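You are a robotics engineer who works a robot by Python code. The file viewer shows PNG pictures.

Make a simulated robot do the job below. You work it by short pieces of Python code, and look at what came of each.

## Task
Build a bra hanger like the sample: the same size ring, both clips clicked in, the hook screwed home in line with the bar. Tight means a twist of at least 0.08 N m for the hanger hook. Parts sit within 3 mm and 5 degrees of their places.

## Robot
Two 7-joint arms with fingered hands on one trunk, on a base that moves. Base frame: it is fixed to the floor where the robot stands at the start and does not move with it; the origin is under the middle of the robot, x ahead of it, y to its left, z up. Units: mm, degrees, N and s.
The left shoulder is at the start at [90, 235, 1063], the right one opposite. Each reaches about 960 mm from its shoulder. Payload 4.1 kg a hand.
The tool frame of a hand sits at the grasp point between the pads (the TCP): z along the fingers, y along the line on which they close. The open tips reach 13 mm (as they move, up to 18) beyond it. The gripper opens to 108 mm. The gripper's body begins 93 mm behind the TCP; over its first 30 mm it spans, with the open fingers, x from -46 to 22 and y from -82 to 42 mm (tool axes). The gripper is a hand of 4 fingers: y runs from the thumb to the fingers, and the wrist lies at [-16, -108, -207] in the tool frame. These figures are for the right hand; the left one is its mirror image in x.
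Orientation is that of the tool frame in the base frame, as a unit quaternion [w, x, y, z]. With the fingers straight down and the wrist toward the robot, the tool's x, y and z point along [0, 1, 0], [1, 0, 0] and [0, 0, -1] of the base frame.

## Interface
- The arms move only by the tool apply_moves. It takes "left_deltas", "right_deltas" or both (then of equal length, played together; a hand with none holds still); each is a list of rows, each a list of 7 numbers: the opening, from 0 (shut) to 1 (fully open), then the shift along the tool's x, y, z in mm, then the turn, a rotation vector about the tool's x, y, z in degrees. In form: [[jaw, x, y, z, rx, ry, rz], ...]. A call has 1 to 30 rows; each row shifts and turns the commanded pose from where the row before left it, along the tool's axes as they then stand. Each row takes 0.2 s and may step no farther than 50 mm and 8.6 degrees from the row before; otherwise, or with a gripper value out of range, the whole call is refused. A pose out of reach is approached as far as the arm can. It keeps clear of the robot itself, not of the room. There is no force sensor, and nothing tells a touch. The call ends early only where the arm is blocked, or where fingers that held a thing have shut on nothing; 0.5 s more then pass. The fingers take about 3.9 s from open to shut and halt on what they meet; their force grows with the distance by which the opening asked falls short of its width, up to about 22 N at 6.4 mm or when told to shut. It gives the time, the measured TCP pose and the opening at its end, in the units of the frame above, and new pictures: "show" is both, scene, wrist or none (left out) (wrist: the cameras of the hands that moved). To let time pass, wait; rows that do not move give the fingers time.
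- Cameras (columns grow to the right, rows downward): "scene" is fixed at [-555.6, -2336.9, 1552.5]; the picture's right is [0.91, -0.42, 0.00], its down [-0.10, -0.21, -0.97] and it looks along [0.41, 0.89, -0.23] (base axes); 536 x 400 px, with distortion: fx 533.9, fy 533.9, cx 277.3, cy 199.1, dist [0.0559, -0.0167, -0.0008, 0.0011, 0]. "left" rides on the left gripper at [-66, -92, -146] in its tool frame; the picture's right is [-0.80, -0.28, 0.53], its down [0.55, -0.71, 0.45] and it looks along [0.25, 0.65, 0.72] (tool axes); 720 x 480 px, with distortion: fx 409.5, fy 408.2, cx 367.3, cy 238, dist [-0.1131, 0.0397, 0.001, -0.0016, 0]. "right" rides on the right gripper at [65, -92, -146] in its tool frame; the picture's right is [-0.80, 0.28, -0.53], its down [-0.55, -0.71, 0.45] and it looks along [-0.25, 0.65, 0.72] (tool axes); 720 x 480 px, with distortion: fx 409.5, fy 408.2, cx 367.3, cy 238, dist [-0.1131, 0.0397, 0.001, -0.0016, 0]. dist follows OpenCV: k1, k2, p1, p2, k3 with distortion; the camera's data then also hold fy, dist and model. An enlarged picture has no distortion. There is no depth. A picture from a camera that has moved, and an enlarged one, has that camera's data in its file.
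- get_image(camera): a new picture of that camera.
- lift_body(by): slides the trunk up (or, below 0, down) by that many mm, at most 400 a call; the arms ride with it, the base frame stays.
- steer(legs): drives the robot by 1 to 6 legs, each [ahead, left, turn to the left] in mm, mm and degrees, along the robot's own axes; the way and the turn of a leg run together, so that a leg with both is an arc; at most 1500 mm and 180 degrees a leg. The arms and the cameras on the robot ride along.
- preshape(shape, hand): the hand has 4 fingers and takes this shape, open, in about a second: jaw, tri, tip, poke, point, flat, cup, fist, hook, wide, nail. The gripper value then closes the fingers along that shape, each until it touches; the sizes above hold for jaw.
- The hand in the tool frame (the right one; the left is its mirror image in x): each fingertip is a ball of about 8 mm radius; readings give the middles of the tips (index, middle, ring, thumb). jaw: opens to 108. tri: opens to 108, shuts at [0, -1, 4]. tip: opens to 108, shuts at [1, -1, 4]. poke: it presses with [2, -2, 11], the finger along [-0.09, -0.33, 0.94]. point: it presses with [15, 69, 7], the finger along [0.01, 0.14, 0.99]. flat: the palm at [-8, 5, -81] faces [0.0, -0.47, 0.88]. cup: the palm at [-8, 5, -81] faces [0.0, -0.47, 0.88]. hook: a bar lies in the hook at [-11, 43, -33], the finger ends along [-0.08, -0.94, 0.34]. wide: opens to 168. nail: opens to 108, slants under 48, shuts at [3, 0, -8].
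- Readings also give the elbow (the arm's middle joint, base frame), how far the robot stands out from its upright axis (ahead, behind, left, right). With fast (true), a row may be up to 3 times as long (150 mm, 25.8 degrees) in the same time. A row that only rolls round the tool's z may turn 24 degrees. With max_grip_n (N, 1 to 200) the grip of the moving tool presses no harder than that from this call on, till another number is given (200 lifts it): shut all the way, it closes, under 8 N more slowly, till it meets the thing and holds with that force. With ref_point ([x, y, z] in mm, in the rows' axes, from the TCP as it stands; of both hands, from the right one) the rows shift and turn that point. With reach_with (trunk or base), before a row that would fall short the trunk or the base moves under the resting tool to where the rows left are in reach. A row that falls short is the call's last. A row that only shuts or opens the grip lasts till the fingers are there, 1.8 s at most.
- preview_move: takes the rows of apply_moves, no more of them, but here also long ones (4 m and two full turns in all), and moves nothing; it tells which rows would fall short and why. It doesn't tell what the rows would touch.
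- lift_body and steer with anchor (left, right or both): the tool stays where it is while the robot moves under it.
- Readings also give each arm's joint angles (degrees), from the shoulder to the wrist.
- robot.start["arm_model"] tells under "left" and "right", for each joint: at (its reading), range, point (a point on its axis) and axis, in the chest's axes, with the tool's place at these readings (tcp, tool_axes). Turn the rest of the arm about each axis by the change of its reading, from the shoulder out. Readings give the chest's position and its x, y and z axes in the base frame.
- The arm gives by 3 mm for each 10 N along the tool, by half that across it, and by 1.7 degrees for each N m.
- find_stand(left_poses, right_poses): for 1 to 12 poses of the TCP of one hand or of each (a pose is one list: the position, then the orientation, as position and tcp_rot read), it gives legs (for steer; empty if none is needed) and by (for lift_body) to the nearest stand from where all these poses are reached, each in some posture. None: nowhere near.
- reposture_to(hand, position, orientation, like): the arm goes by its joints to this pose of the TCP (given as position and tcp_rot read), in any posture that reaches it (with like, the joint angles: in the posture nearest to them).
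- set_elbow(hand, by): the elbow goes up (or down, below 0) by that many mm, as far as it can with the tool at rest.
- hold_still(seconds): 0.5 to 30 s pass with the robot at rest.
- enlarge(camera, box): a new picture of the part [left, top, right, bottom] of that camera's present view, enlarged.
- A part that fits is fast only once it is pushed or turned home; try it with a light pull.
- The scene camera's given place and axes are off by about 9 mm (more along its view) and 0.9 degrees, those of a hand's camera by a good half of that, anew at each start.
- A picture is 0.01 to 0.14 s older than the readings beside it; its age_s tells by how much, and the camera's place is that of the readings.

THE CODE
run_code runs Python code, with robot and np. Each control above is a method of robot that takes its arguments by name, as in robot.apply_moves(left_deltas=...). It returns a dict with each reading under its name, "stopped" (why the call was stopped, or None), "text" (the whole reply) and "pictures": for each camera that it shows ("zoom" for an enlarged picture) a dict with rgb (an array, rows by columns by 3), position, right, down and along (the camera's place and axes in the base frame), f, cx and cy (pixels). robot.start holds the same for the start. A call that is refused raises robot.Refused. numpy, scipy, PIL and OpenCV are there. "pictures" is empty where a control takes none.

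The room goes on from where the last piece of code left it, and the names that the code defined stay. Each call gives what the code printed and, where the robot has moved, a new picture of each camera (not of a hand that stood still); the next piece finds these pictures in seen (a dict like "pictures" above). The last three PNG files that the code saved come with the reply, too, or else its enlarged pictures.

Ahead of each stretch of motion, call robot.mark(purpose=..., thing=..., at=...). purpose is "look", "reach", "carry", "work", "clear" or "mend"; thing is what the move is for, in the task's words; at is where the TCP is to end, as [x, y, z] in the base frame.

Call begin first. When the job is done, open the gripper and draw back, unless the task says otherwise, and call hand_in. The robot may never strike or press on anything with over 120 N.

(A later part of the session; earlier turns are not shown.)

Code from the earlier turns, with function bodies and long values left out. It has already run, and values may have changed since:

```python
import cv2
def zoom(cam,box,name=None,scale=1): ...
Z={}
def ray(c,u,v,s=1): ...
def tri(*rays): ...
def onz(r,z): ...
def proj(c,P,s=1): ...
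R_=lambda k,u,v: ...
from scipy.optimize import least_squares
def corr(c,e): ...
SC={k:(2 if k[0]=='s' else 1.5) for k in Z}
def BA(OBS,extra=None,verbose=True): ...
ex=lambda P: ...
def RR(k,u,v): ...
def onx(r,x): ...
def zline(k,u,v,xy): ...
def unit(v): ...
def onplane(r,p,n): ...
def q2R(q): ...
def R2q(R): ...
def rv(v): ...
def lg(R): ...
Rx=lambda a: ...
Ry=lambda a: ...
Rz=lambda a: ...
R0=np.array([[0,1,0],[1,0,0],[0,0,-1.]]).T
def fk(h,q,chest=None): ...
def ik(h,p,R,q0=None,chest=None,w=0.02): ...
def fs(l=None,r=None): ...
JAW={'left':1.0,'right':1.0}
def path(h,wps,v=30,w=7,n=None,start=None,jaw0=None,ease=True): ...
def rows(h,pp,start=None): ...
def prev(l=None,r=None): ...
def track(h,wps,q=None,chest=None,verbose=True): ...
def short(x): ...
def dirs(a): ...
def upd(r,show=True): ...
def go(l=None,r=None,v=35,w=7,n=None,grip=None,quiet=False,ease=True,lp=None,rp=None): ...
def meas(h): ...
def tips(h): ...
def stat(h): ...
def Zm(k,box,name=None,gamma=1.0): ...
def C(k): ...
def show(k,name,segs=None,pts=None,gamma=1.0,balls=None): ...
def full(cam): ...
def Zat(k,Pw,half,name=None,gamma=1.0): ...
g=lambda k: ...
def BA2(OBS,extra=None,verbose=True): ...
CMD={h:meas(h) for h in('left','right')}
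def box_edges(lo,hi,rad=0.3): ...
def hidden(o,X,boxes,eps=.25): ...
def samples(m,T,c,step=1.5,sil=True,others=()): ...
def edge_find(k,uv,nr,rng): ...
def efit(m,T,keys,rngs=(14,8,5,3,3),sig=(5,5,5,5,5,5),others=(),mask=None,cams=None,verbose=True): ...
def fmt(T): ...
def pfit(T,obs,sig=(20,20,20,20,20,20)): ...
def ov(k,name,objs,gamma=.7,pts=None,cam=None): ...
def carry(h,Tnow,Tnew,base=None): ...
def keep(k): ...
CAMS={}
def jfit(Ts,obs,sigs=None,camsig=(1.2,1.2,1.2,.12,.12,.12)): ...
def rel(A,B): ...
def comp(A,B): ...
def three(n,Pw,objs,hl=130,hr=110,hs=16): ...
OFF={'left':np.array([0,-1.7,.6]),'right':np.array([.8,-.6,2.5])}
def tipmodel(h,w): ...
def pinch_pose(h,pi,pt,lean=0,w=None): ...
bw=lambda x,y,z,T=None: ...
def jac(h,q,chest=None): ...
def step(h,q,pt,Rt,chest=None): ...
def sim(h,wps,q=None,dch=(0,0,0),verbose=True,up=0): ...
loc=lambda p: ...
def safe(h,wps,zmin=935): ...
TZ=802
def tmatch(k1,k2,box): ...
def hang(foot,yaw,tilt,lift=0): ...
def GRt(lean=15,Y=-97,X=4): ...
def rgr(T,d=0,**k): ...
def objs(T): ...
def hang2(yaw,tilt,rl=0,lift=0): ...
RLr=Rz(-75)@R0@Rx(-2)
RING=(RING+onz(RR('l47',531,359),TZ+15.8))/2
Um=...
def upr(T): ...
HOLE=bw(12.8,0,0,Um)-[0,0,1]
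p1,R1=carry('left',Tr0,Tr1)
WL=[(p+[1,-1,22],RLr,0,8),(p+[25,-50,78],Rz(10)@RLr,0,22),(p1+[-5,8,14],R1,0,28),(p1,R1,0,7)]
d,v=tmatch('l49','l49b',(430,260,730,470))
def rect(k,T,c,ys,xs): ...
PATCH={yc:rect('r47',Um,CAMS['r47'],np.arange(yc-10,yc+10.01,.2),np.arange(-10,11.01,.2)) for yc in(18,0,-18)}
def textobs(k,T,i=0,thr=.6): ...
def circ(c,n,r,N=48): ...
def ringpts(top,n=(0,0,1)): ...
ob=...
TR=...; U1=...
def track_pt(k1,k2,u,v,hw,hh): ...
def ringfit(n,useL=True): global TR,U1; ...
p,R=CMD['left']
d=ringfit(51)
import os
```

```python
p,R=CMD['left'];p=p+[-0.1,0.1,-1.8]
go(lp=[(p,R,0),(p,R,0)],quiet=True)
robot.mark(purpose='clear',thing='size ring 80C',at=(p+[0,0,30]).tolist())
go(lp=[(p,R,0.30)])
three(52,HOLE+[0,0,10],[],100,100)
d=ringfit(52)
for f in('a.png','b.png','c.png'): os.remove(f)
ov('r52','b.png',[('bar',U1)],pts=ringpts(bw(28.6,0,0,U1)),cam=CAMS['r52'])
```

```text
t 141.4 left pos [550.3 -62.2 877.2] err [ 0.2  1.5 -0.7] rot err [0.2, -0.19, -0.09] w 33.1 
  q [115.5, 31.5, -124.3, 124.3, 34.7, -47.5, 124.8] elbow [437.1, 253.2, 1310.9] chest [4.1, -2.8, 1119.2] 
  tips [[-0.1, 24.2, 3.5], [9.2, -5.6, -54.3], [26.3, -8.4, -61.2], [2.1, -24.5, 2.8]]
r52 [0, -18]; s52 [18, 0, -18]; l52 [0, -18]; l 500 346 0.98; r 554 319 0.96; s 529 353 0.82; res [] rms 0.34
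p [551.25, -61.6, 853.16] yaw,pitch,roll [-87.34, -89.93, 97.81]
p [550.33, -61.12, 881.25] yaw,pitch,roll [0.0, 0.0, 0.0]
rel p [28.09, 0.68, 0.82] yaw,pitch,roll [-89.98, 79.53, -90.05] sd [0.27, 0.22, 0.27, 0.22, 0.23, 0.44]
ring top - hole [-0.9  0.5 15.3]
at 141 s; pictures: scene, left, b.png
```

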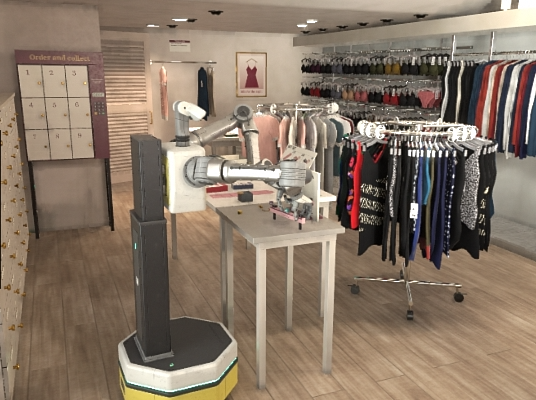

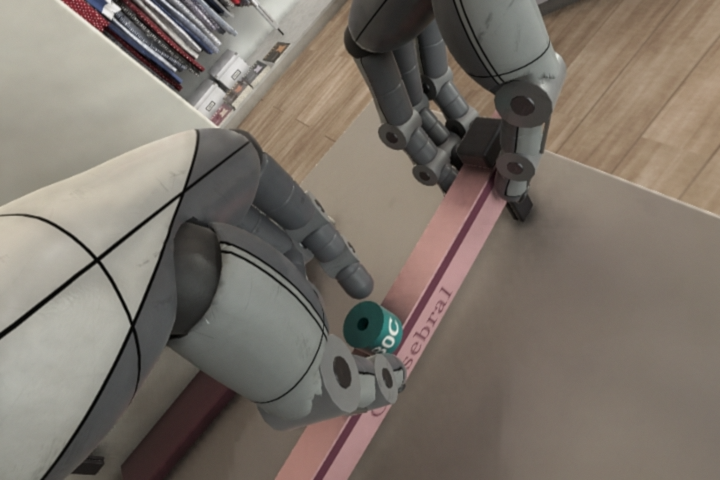

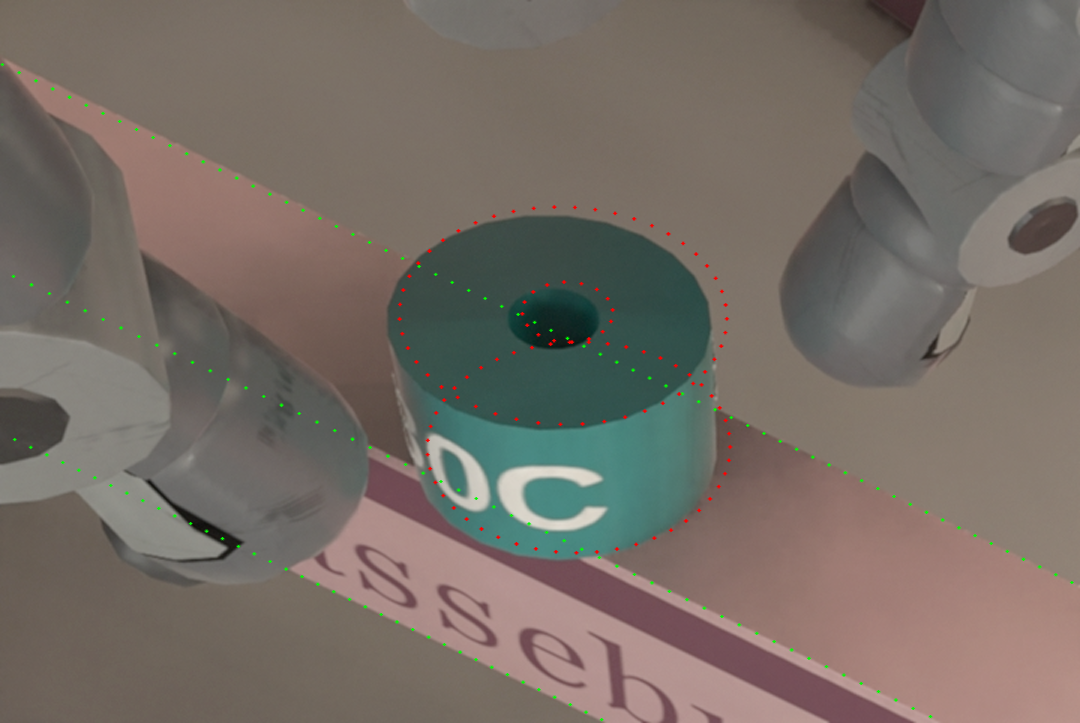

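```python
V30=[(613,474),(674,411),(700,324),(690,230),(645,150),(577,96),(498,77),(418,90),(356,133),(316,195),(302,273)]
def hookV(g):
    r,zc,a0,a1,zb=g;a=np.radians(np.linspace(a0,a1,11));return np.concatenate([[[0,0,zb]],np.stack([r*np.cos(a),0*a,zc+r*np.sin(a)],1)])
Rh0=Rz(7)@Rx(95)   # X->+x, Z->-y (slightly down)
c30,c3,c4=C('l30'),C('l3'),C('s4')
def f(x):
    p=x[:3];R=rv(x[3:6])@Rh0;V=hookV(x[6:11]);W=V@R.T+p;L=x[11]
    r=list(((proj(corr(c30,np.r_[x[12:15],0,0,0]),W,1.5)-np.array([(411,555)]+V30))/2).ravel())
    r+=list(((proj(corr(c3,np.r_[x[15:18],0,0,0]),W[[0,11]],1.5)-[(688,679),(707,516)])/2).ravel())
    r+=list(((proj(c4,np.array([W[0],W[11],p+R@[0,0,2.8],p+R@[0,0,-L]]),2)-[(514,443),(670,461),(434,399),(356,357)])/2).ravel())
    r+=[(W[1:,2].min()-1.9-TZ)/.4,((p+R@[0,0,5.5])[2]-8-TZ)/.4,(x[10]-30)/.5]+list(x[12:18]/1.)
    return np.array(r)
s=least_squares(f,np.r_[556,284,810,0,0,0,21.3,57.2,220,-15,30,25,np.zeros(6)]);x=s.x
TH=(x[:3],rv(x[3:6])@Rh0);HV=hookV(x[6:11]);SH=x[11]
print(np.round(x,1),np.abs(s.fun).max(),np.round(np.sqrt(np.diag(np.linalg.inv(s.jac.T@s.jac))),1));print(np.round(TH[1],3).tolist(),(HV@TH[1].T+TH[0])[:,2])
print('wire',np.linalg.norm(onz(RR('l30',498,57),805)-onz(RR('l30',498,97),805)))
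def hookpts(T,L=None):
    L=L or SH;V=np.concatenate([[[0,0,-L]],HV]);pts=np.concatenate([np.linspace(a,b,max(2,int(np.linalg.norm(b-a)/2))) for a,b in zip(V[:-1],V[1:])])
    z=np.array([0,0,1.]);pts=np.concatenate([pts,circ(0*z,z,8,24),circ(5.5*z,z,8,24),circ(-L*z,z,2.4,12)]);return pts@T[1].T+T[0]
ov('s4','a.png',[],pts=hookpts(TH),gamma=.9)
```

```text
[556.6 282.9 810.3  -0.4  -1.6   0.8  20.9  57.8 218.6 -20.   29.9  23.7   0.9  -0.6   0.1  -1.2   0.3   0.5] 2.017253304442221 [0.4 0.8 0.3 0.4 0.9 0.4 0.1 0.5 0.6 0.6 0.4 0.9 0.5 0.6 0.9 0.7 0.5 0.8]
[[0.99, -0.017, 0.137], [0.136, -0.079, -0.988], [0.027, 0.997, -0.076]] [808.  806.5 805.8 805.1 804.5 804.2 804.2 804.5 805.  805.7 806.4 807. ]
wire 4.258950950053901
at 141 s; pictures: a.png
```

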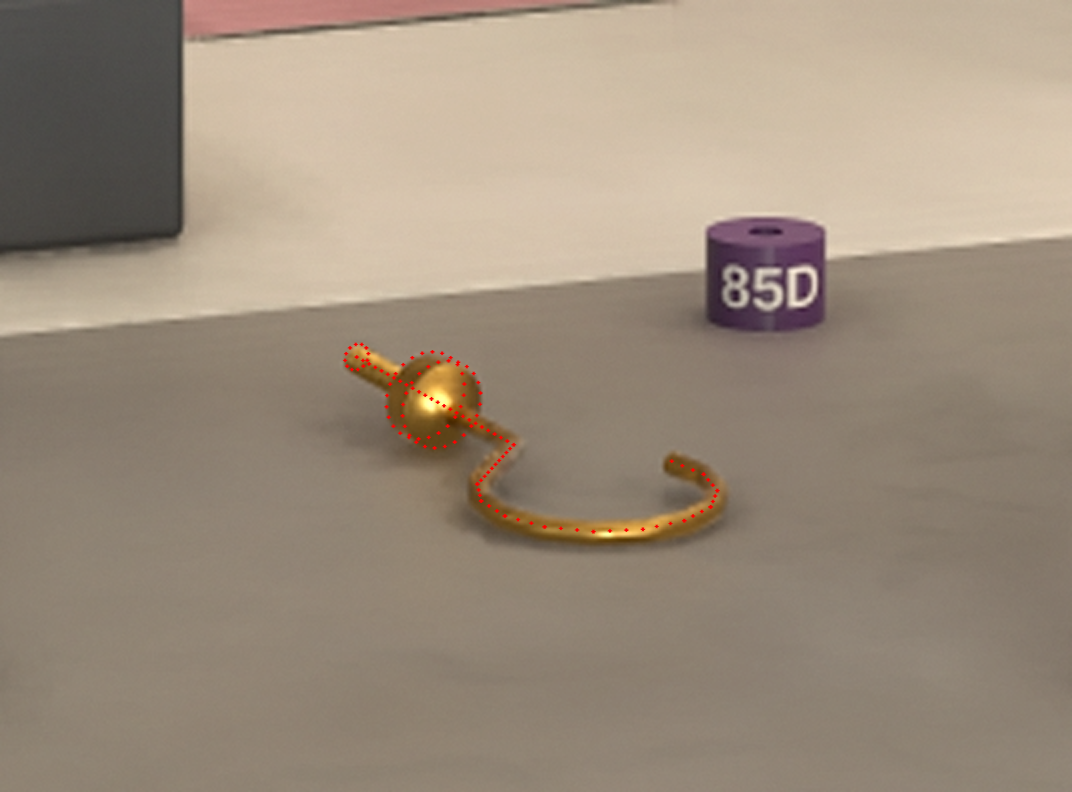

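```python
def spheres(h,p,R):
    s=1 if h=='right' else -1
    S=[('cam',(68,-100,-154),25),('wrist',(-16,-108,-207),62),('j7',(-16,-80,-170),50),('flange',(-16,-55,-140),42),('palm',(-12,-15,-110),38),('knuck',(-12,25,-80),36),('thumbbase',(0,-40,-65),22),('pip',(-18,30,-35),22),('tip',(0,0,0),14)]
    return [(n,p+R@(np.array(c)*[s,1,1]),r) for n,c,r in S]
def boxd(c,lo,hi): return np.linalg.norm(np.maximum(0,np.maximum(np.array(lo)-c,c-np.array(hi))))
def clear(pl,skip=('tip',)):
    res={};Rs=spheres('right',*meas('right'))
    for i,(p,R,_) in enumerate(pl):
        for n,c,r in spheres('left',p,R):
            ds={'sample':min(boxd(c,(708,-90,800),(730,255,1045)),boxd(c,(686,-55,840),(712,217,1002)))-r,'right':min(np.linalg.norm(c-c2)-r2 for _,c2,r2 in Rs)-r}
            if n not in skip: ds.update({'hanger':boxd(U1[1].T@(c-U1[0]),(-50,-134,-9),(25,134,9))-r,'table':c[2]-TZ-r})
            for k,d in ds.items():
                if k not in res or d<res[k][0]: res[k]=(round(d),n,i)
    return res
OFF['left']=np.array([1.0,0.5,0.3])
def hookpinch(hh,half,dz,lean=43):
    c=TH[0]+TH[1]@[0,0,hh];a=unit([TH[1][0,0],TH[1][1,0],0]);zt=rv(a*lean)@[0,0,-1.];c=c+3*zt+[0,0,dz]
    return pinch_pose('left',c+half*a,c-half*a,lean=lean)
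ph,Rh,jh=hookpinch(17.5,15,1.0);print(ph,Rh[:,2],jh)
p,R=CMD['left']
WL=[(p+[0,0,26],R,0.3,10),([556,60,925],Rz(-8)@Rx(12)@R0,0.25),(ph+[0,-6,50],Rh,0.16),(ph+[0,0,16],Rh,0.15,12)]
pl=path('left',WL);print(len(pl),clear(pl+[(ph,Rh,0)]),short(prev(l=WL+[(ph,Rh)])));sim('left',WL)
```

```text
[558.2 264.9 810.2] [-0.   0.7 -0.7] 0.13888888888888934
18 {'sample': (65, 'knuck', 18), 'right': (28, 'cam', 0), 'hanger': (26, 'pip', 0), 'table': (26, 'pip', 18)} every row is in reach
left start [ 116.   32. -124.  124.   35.  -48.  125.] elbow [ 438.  250. 1310.]
  [550. -64. 904.] [ 119.   33. -124.  125.   38.  -45.  123.] err 0 elbow [ 427.  253. 1331.] min z 1331 wrist [ 450.   -4. 1107.]
  [556  60 925] [ 128.   38. -133.  132.   51.  -53.  121.] err 0 elbow [ 390.  271. 1385.] min z 1338 wrist [ 445.   48. 1131.]
  [558. 259. 860.] [ 117.   34. -145.  131.   55.  -78.  119.] err 0 elbow [ 431.  274. 1320.] min z 1320 wrist [ 459.  116. 1017.]
  [558. 265. 826.] [ 112.   34. -145.  129.   52.  -80.  120.] err 0 elbow [ 445.  281. 1286.] min z 1286 wrist [459. 122. 983.]
at 141 s; pictures: scene
```

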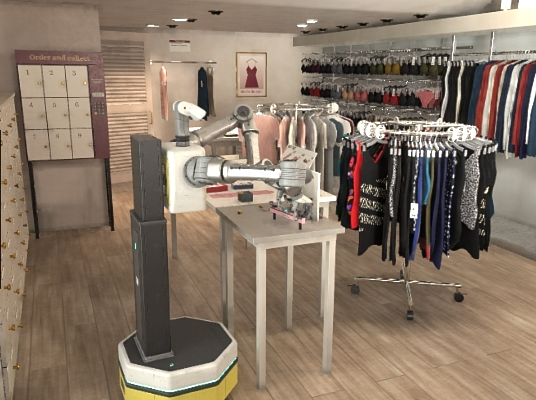

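```python
robot.mark(purpose='reach',thing='hanger hook',at=ph.tolist())
go(lp=pl)
hc=TH[0]+TH[1]@[0,0,20]
Zat('l53',hc,150);ov('l53','a.png',[],pts=hookpts(TH),gamma=.8)
Zat('s53',hc+[0,0,10],16);show('s53','c.png',gamma=.8,balls=tips('left')[[0,3]]-3*Rh[:,2])
print((tips('left')[[0,3]]-3*Rh[:,2]-TH[0])@TH[1])
```

```text
t 145.5 left pos [558.5 266.5 827.6] err [0.3 1.6 1.4] rot err [0.25, -0.02, 0.2] w 16.9 
  q [101.2, 43.4, -131.0, 129.8, 48.0, -94.2, 111.4] elbow [444.8, 357.5, 1235.1] chest [6.0, -1.2, 1119.9] 
  tips [[-1.0, 16.2, 3.8], [8.6, -4.4, -51.4], [27.5, -7.8, -60.7], [0.4, -15.3, 2.8]]
[[ 16.3  17.7  15.5]
 [-15.2  18.5  14.9]]
at 146 s; pictures: scene, left, a.png, c.png
```

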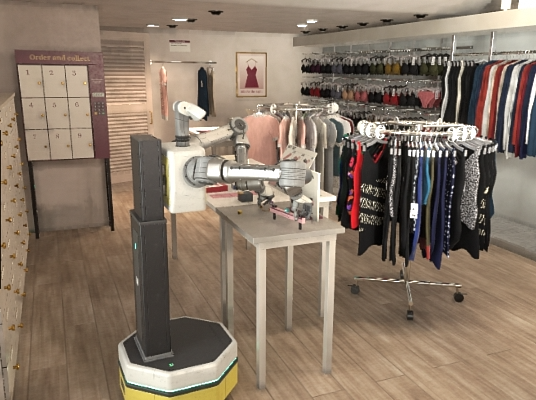

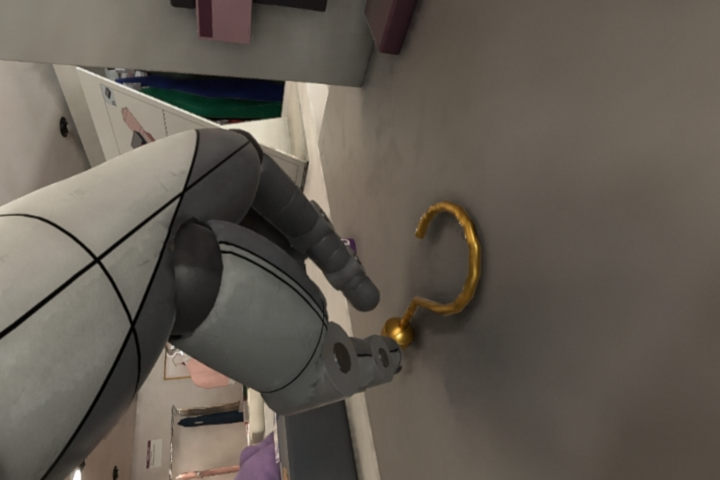

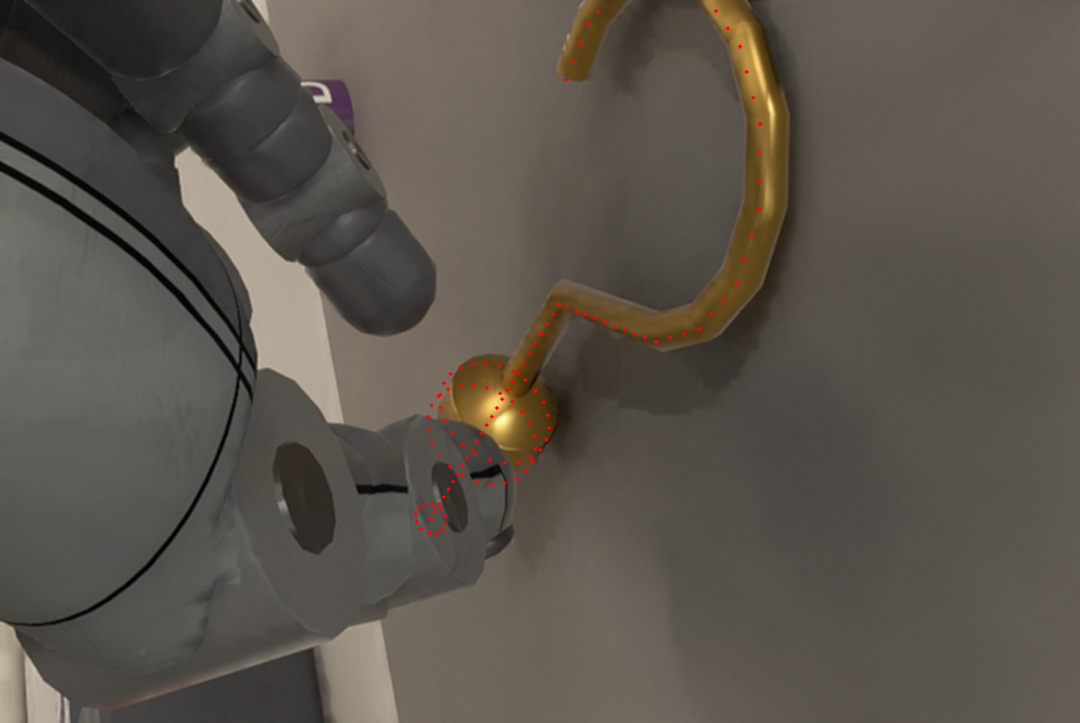

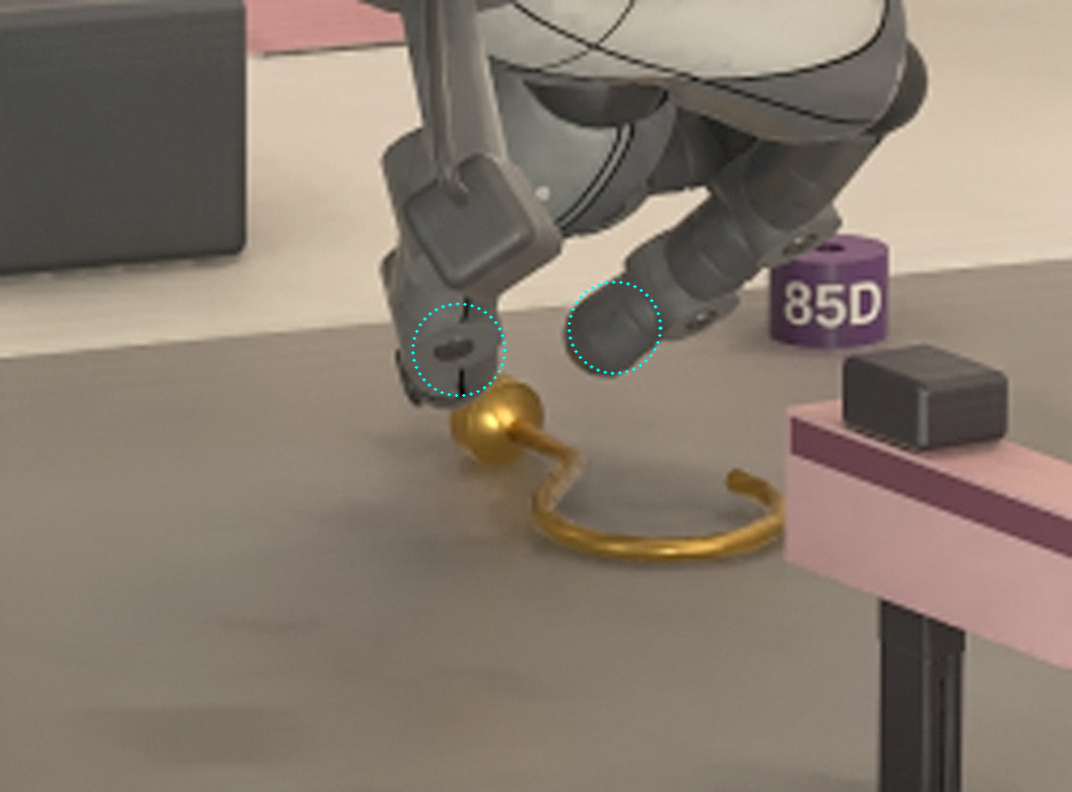

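```python
p,R=CMD['left']
go(lp=[(p+[0,-.3*d/5,-d],R,0.15) for d in(5,10,13.5,15.2)])
Zat('l54',hc,110);show('l54','a.png',gamma=.7)
Zat('s54',hc+[0,0,10],16);show('s54','c.png',gamma=.8)
print((tips('left')[[0,3]]-3*Rh[:,2]-TH[0])@TH[1])
```

```text
t 146.8 left pos [559.9 264.4 812.3] err [1.7 0.4 1.3] rot err [0.25, -0.02, 0.2] w 18.0 
  q [100.1, 42.0, -132.0, 128.4, 47.3, -93.5, 112.4] elbow [446.8, 353.9, 1221.3] chest [5.6, -1.5, 1120.2] 
  tips [[-1.0, 16.2, 3.8], [8.6, -4.4, -51.4], [27.5, -7.8, -60.7], [-0.4, -16.9, 3.1]]
[[ 17.    2.6  18.9]
 [-16.1   2.7  18.8]]
at 147 s; pictures: scene, left, a.png, c.png
```

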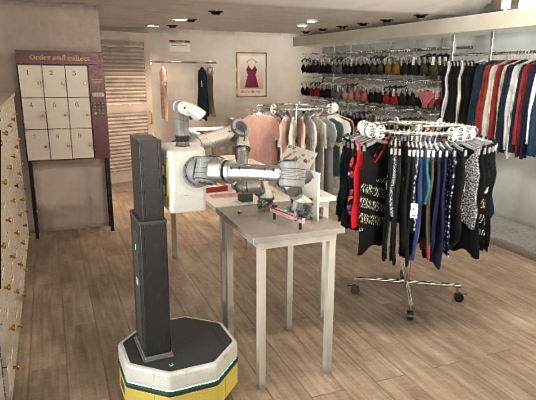

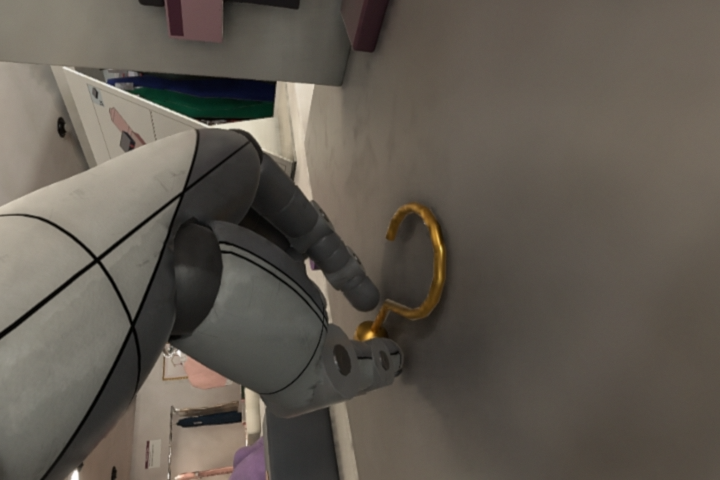

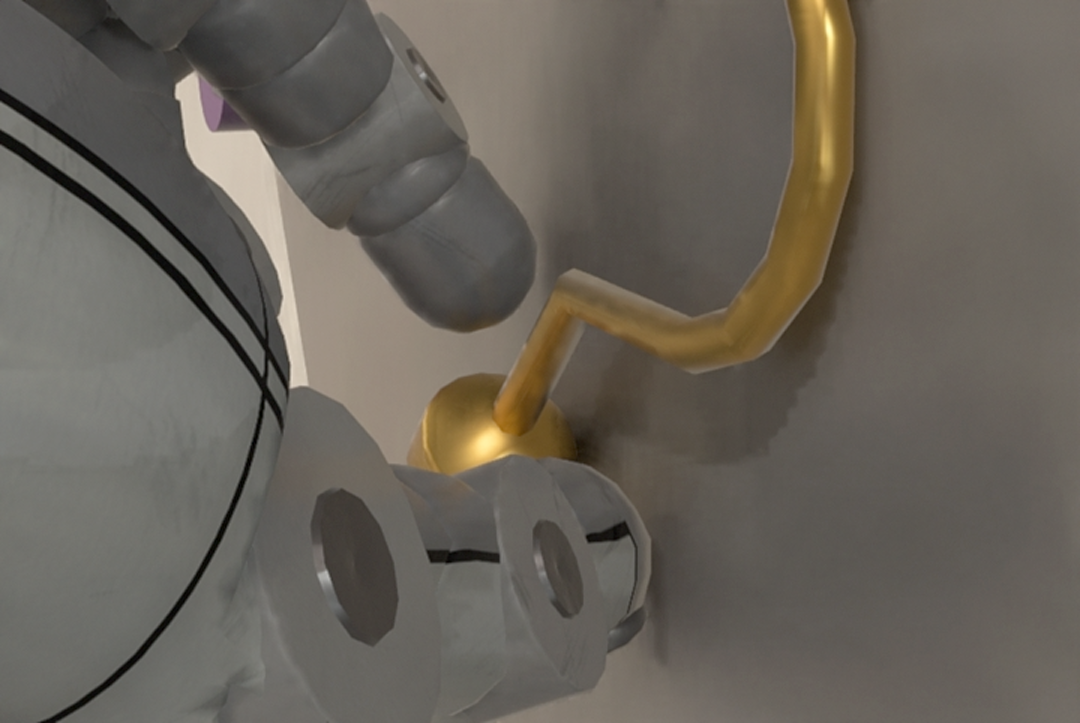

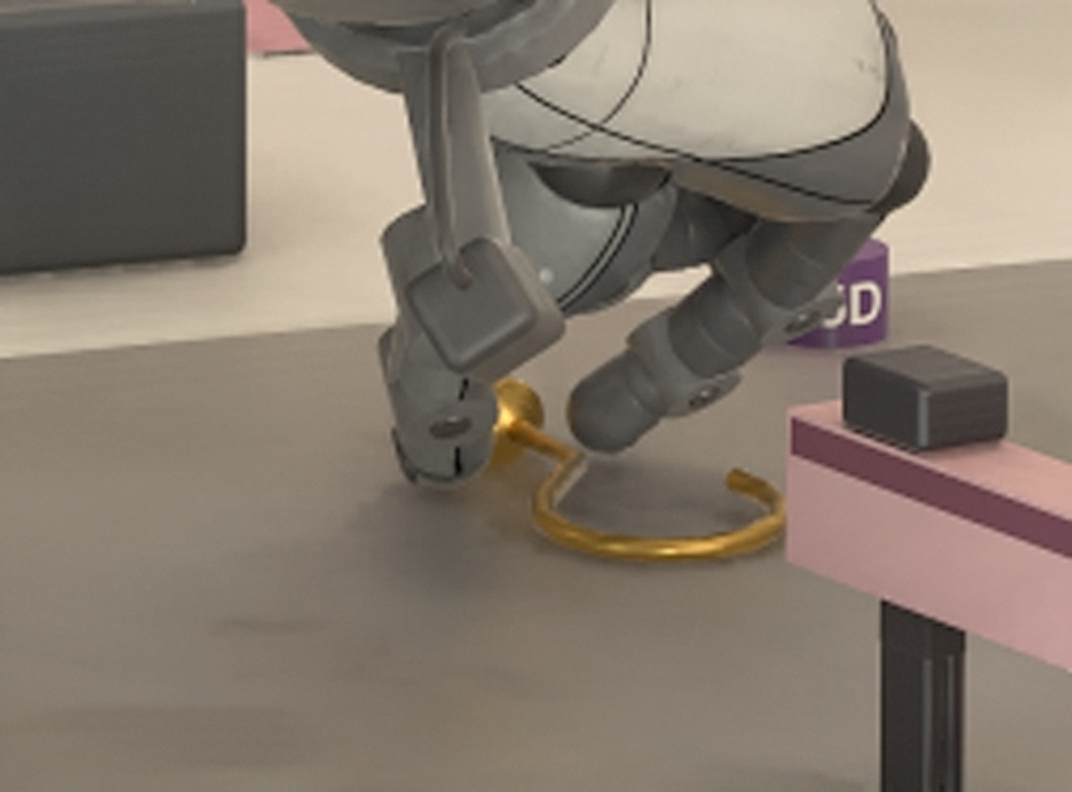

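```python
p,R=CMD['left'];p=p+[0.5,0,-2.2]
go(lp=[(p,R,0.15),(p,R,0.10),(p,R,0.0)],grip=6)
Zat('l55',hc,110);show('l55','a.png',gamma=.7)
Zat('s55',hc+[0,0,10],16);show('s55','c.png',gamma=.8)
print((tips('left')[[0,3]]-3*Rh[:,2]-TH[0])@TH[1])
```

```text
t 148.7 left pos [559.6 264.3 811.9] err [0.9 0.3 3.1] rot err [0.17, 0.05, 0.23] w 12.8 
  q [100.0, 41.9, -131.9, 128.2, 47.5, -93.3, 112.1] elbow [446.8, 352.9, 1224.6] chest [1.2, -1.8, 1117.7] 
  tips [[-1.4, 6.4, 2.8], [8.5, -2.7, -63.1], [26.5, -5.2, -71.0], [0.0, -12.0, 1.9]]
[[  6.9   2.4  19.9]
 [-11.5   3.6  19.3]]
at 149 s; pictures: scene, left, a.png, c.png
```

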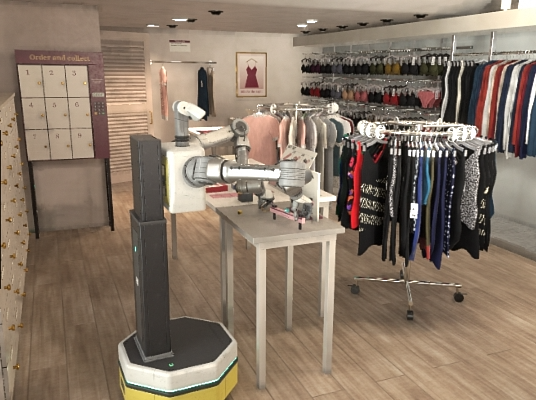

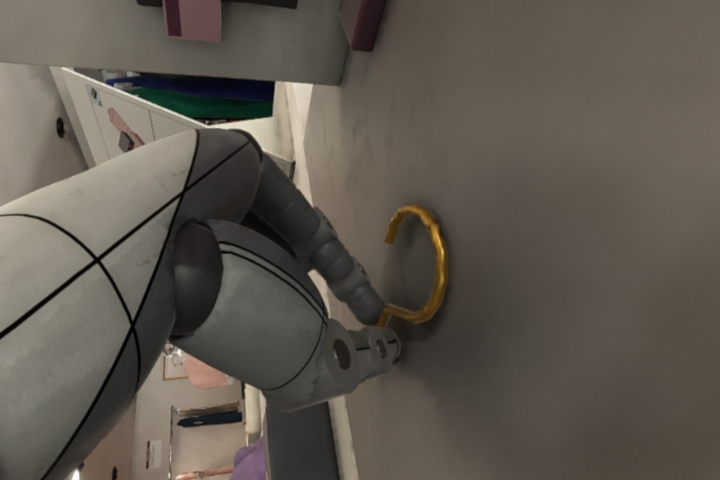

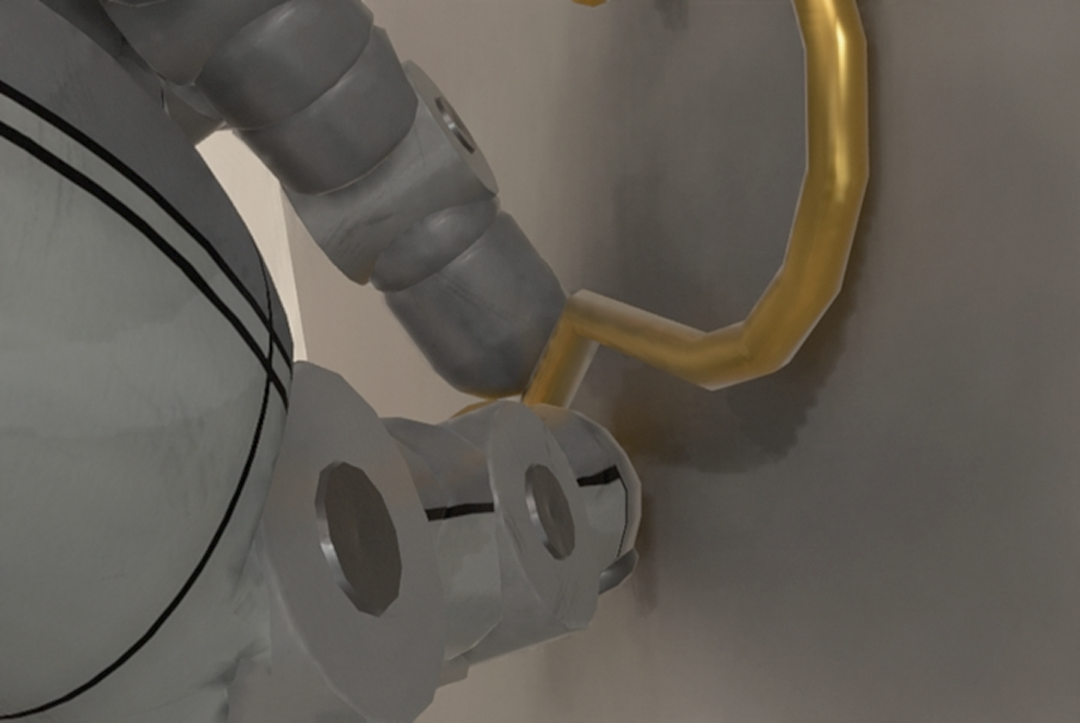

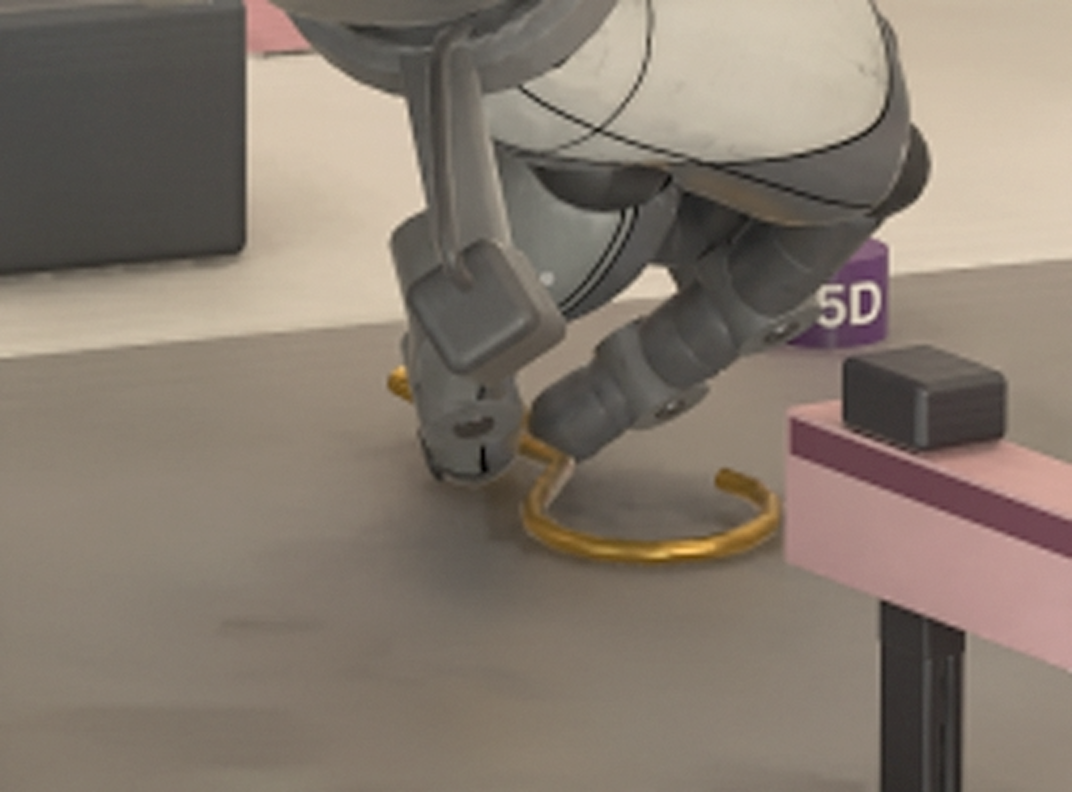

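```python
p,R=CMD['left'];pv=p+R@[0,-12,0];axh=unit([-TH[1][0,2],-TH[1][1,2],0])
pl=[]
for a,dz in((3.5,0.6),(7,1.6),(7,2.6),(7,2.9),(7,2.9)):
    D=rv(axh*a);pl.append((pv+D@(p-pv)+[-0.3*dz,0,dz],D@R,0))
print((pl[-1][0]+pl[-1][1]@[0,8,0])-(p+R@[0,8,0]))
go(lp=pl)
Zat('l56',hc,110);show('l56','a.png',gamma=.7)
Zat('s56',hc+[0,0,10],16);show('s56','c.png',gamma=.8)
print((tips('left')[[0,3]]-3*Rh[:,2]-TH[0])@TH[1])
```

```text
[-0.9 -0.   0.5]
t 150.2 left pos [558.1 264.4 812.7] err [0.3 0.4 2.5] rot err [0.04, -0.44, 0.08] w 7.1 
  q [98.9, 44.7, -127.5, 126.9, 51.3, -90.8, 103.7] elbow [440.4, 368.5, 1222.8] chest [3.9, -1.7, 1118.3] 
  tips [[-2.0, 6.9, 3.2], [8.5, -2.7, -63.1], [26.5, -5.2, -71.0], [-0.5, -8.3, 2.9]]
[[ 5.5  1.8 19.8]
 [-9.5  4.3 18.6]]
at 150 s; pictures: scene, left, a.png, c.png
```

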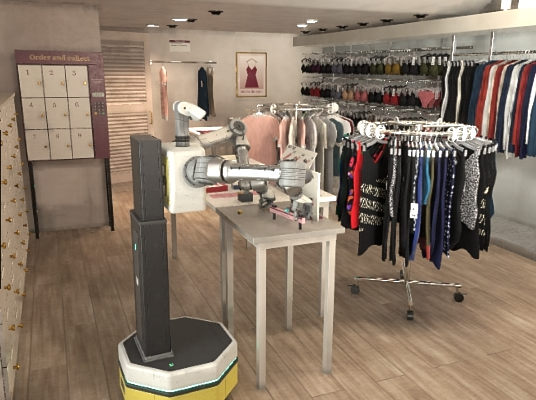

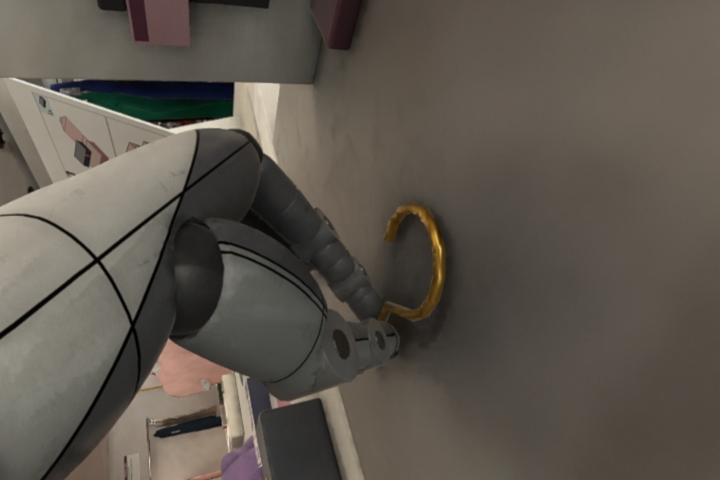

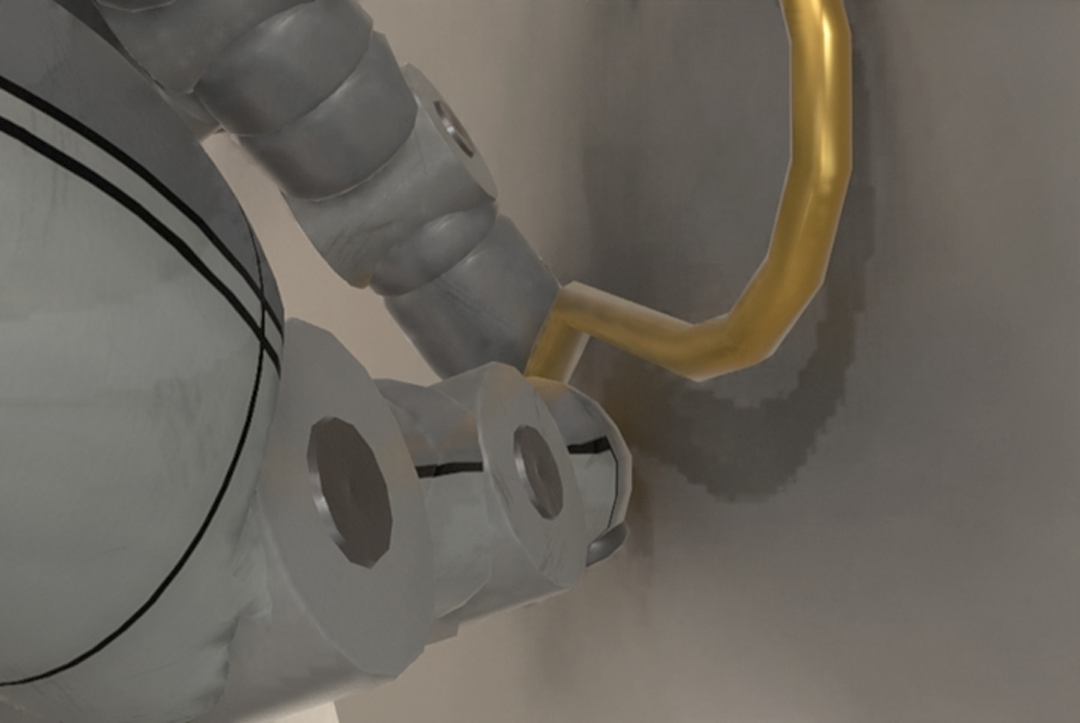

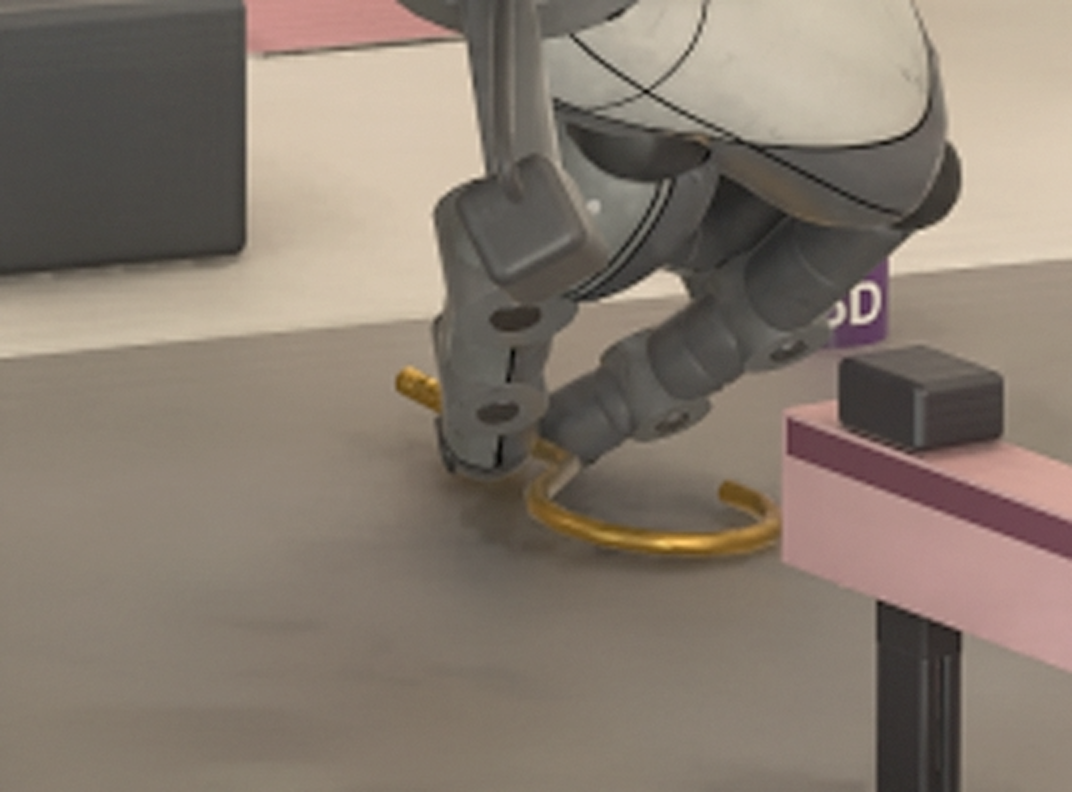

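```python
HB=[300,195,510,365]
Zm('l57',HB)
p,R=CMD['left']
robot.mark(purpose='carry',thing='hanger hook',at=(HOLE+[0,0,70]).tolist())
go(lp=[(p+[0,0,d],R,0) for d in(1,3,6,9)])
Zm('l58',HB);show('l58','a.png',gamma=.7);show('l57','b.png',gamma=.7)
Zat('s58',hc+[0,0,10],16);show('s58','c.png',gamma=.8)
```

```text
t 151.5 left pos [559.  266.2 819.5] err [1.2 2.2 0.3] rot err [-0.11, -0.3, 0.15] w 1.9 
  q [99.7, 45.5, -127.1, 127.6, 51.9, -91.0, 103.1] elbow [441.0, 373.2, 1225.4] chest [4.1, -1.4, 1118.3] 
  tips [[-1.9, 7.9, 3.8], [9.1, -4.0, -56.8], [27.4, -7.4, -65.0], [-0.8, -8.5, 2.9]]
at 152 s; pictures: scene, left, a.png, b.png, c.png
```

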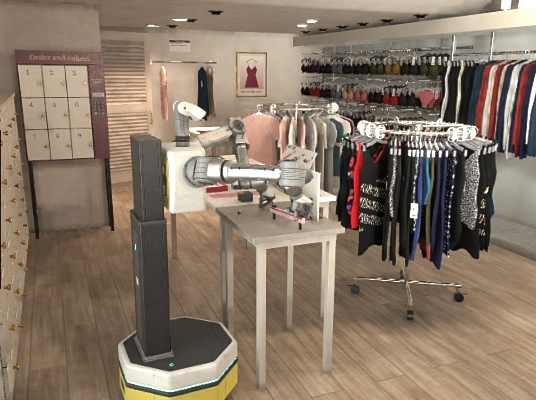

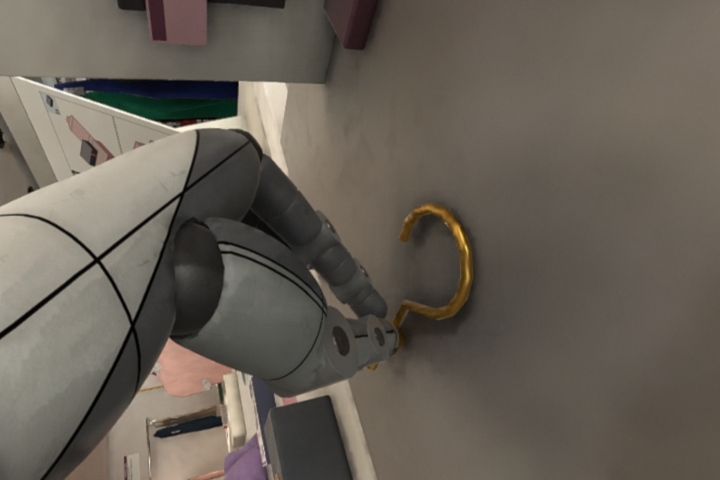

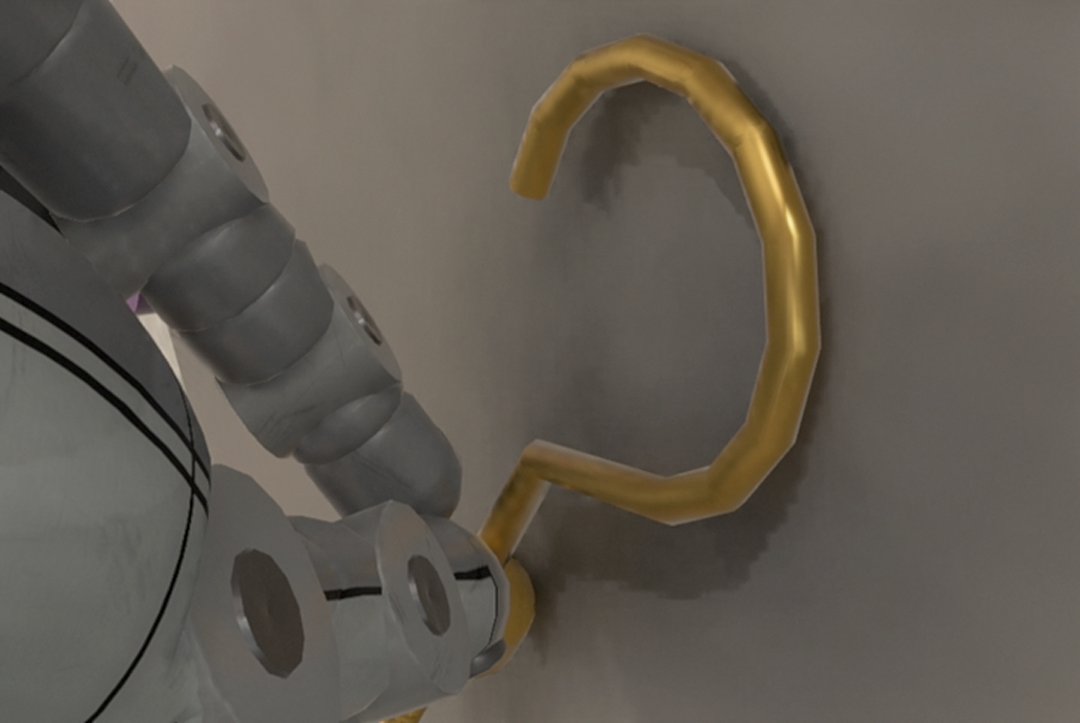

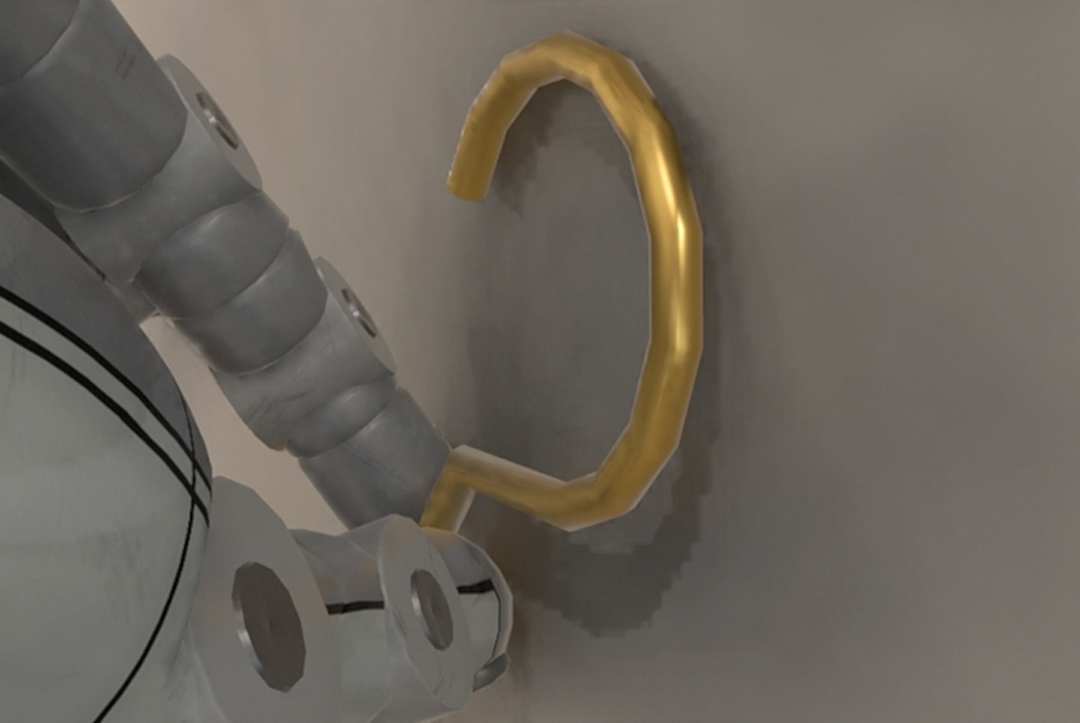

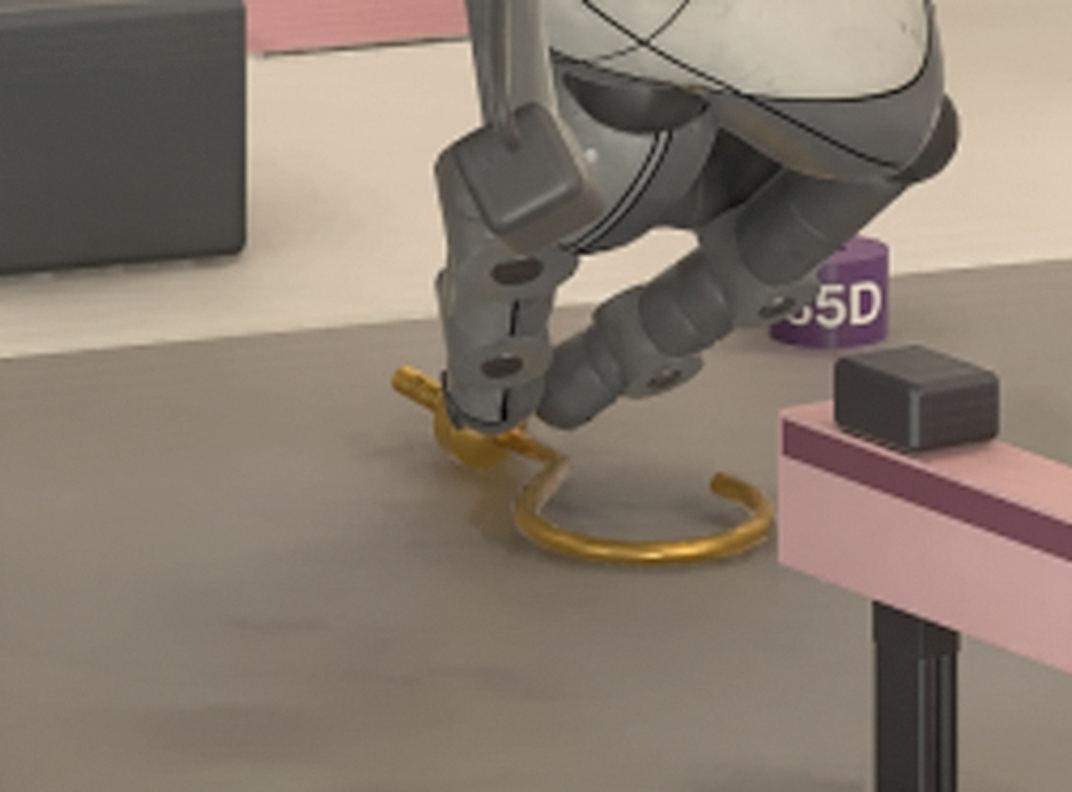

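```python
print(TH, HB)
print(HV)
print(CMD, JAW)
from PIL import Image
for c in ['left','scene','right']:
    r=robot.get_image(camera=c)
    Image.fromarray(r['pictures'][c]['rgb']).save(f'now_{c}.png')
print(r['text'])
```

```text
(array([556.6, 282.9, 810.3]), array([[ 1. , -0. ,  0.1],
       [ 0.1, -0.1, -1. ],
       [ 0. ,  1. , -0.1]])) [300, 195, 510, 365]
[[  0.    0.   29.9]
 [-16.3   0.   44.7]
 [-20.2   0.   52.4]
 [-20.6   0.   61.1]
 [-17.5   0.   69.1]
 [-11.4   0.   75.2]
 [ -3.4   0.   78.4]
 [  5.2   0.   78. ]
 [ 13.    0.   74.1]
 [ 18.5   0.   67.5]
 [ 20.9   0.   59.2]
 [ 19.7  -0.   50.6]]
{'left': (array([557.8, 264. , 819.2]), array([[-0. ,  1. , -0.1],
       [ 0.7,  0.1,  0.7],
       [ 0.7, -0.1, -0.7]])), 'right': (array([ 570.6, -154.8,  852. ]), array([[-0.2,  1. , -0. ],
       [ 0.9,  0.2,  0.3],
       [ 0.3,  0. , -1. ]]))} {'left': 0, 'right': 0}
taken
at 152 s; pictures: now_left.png, now_scene.png, now_right.png
```

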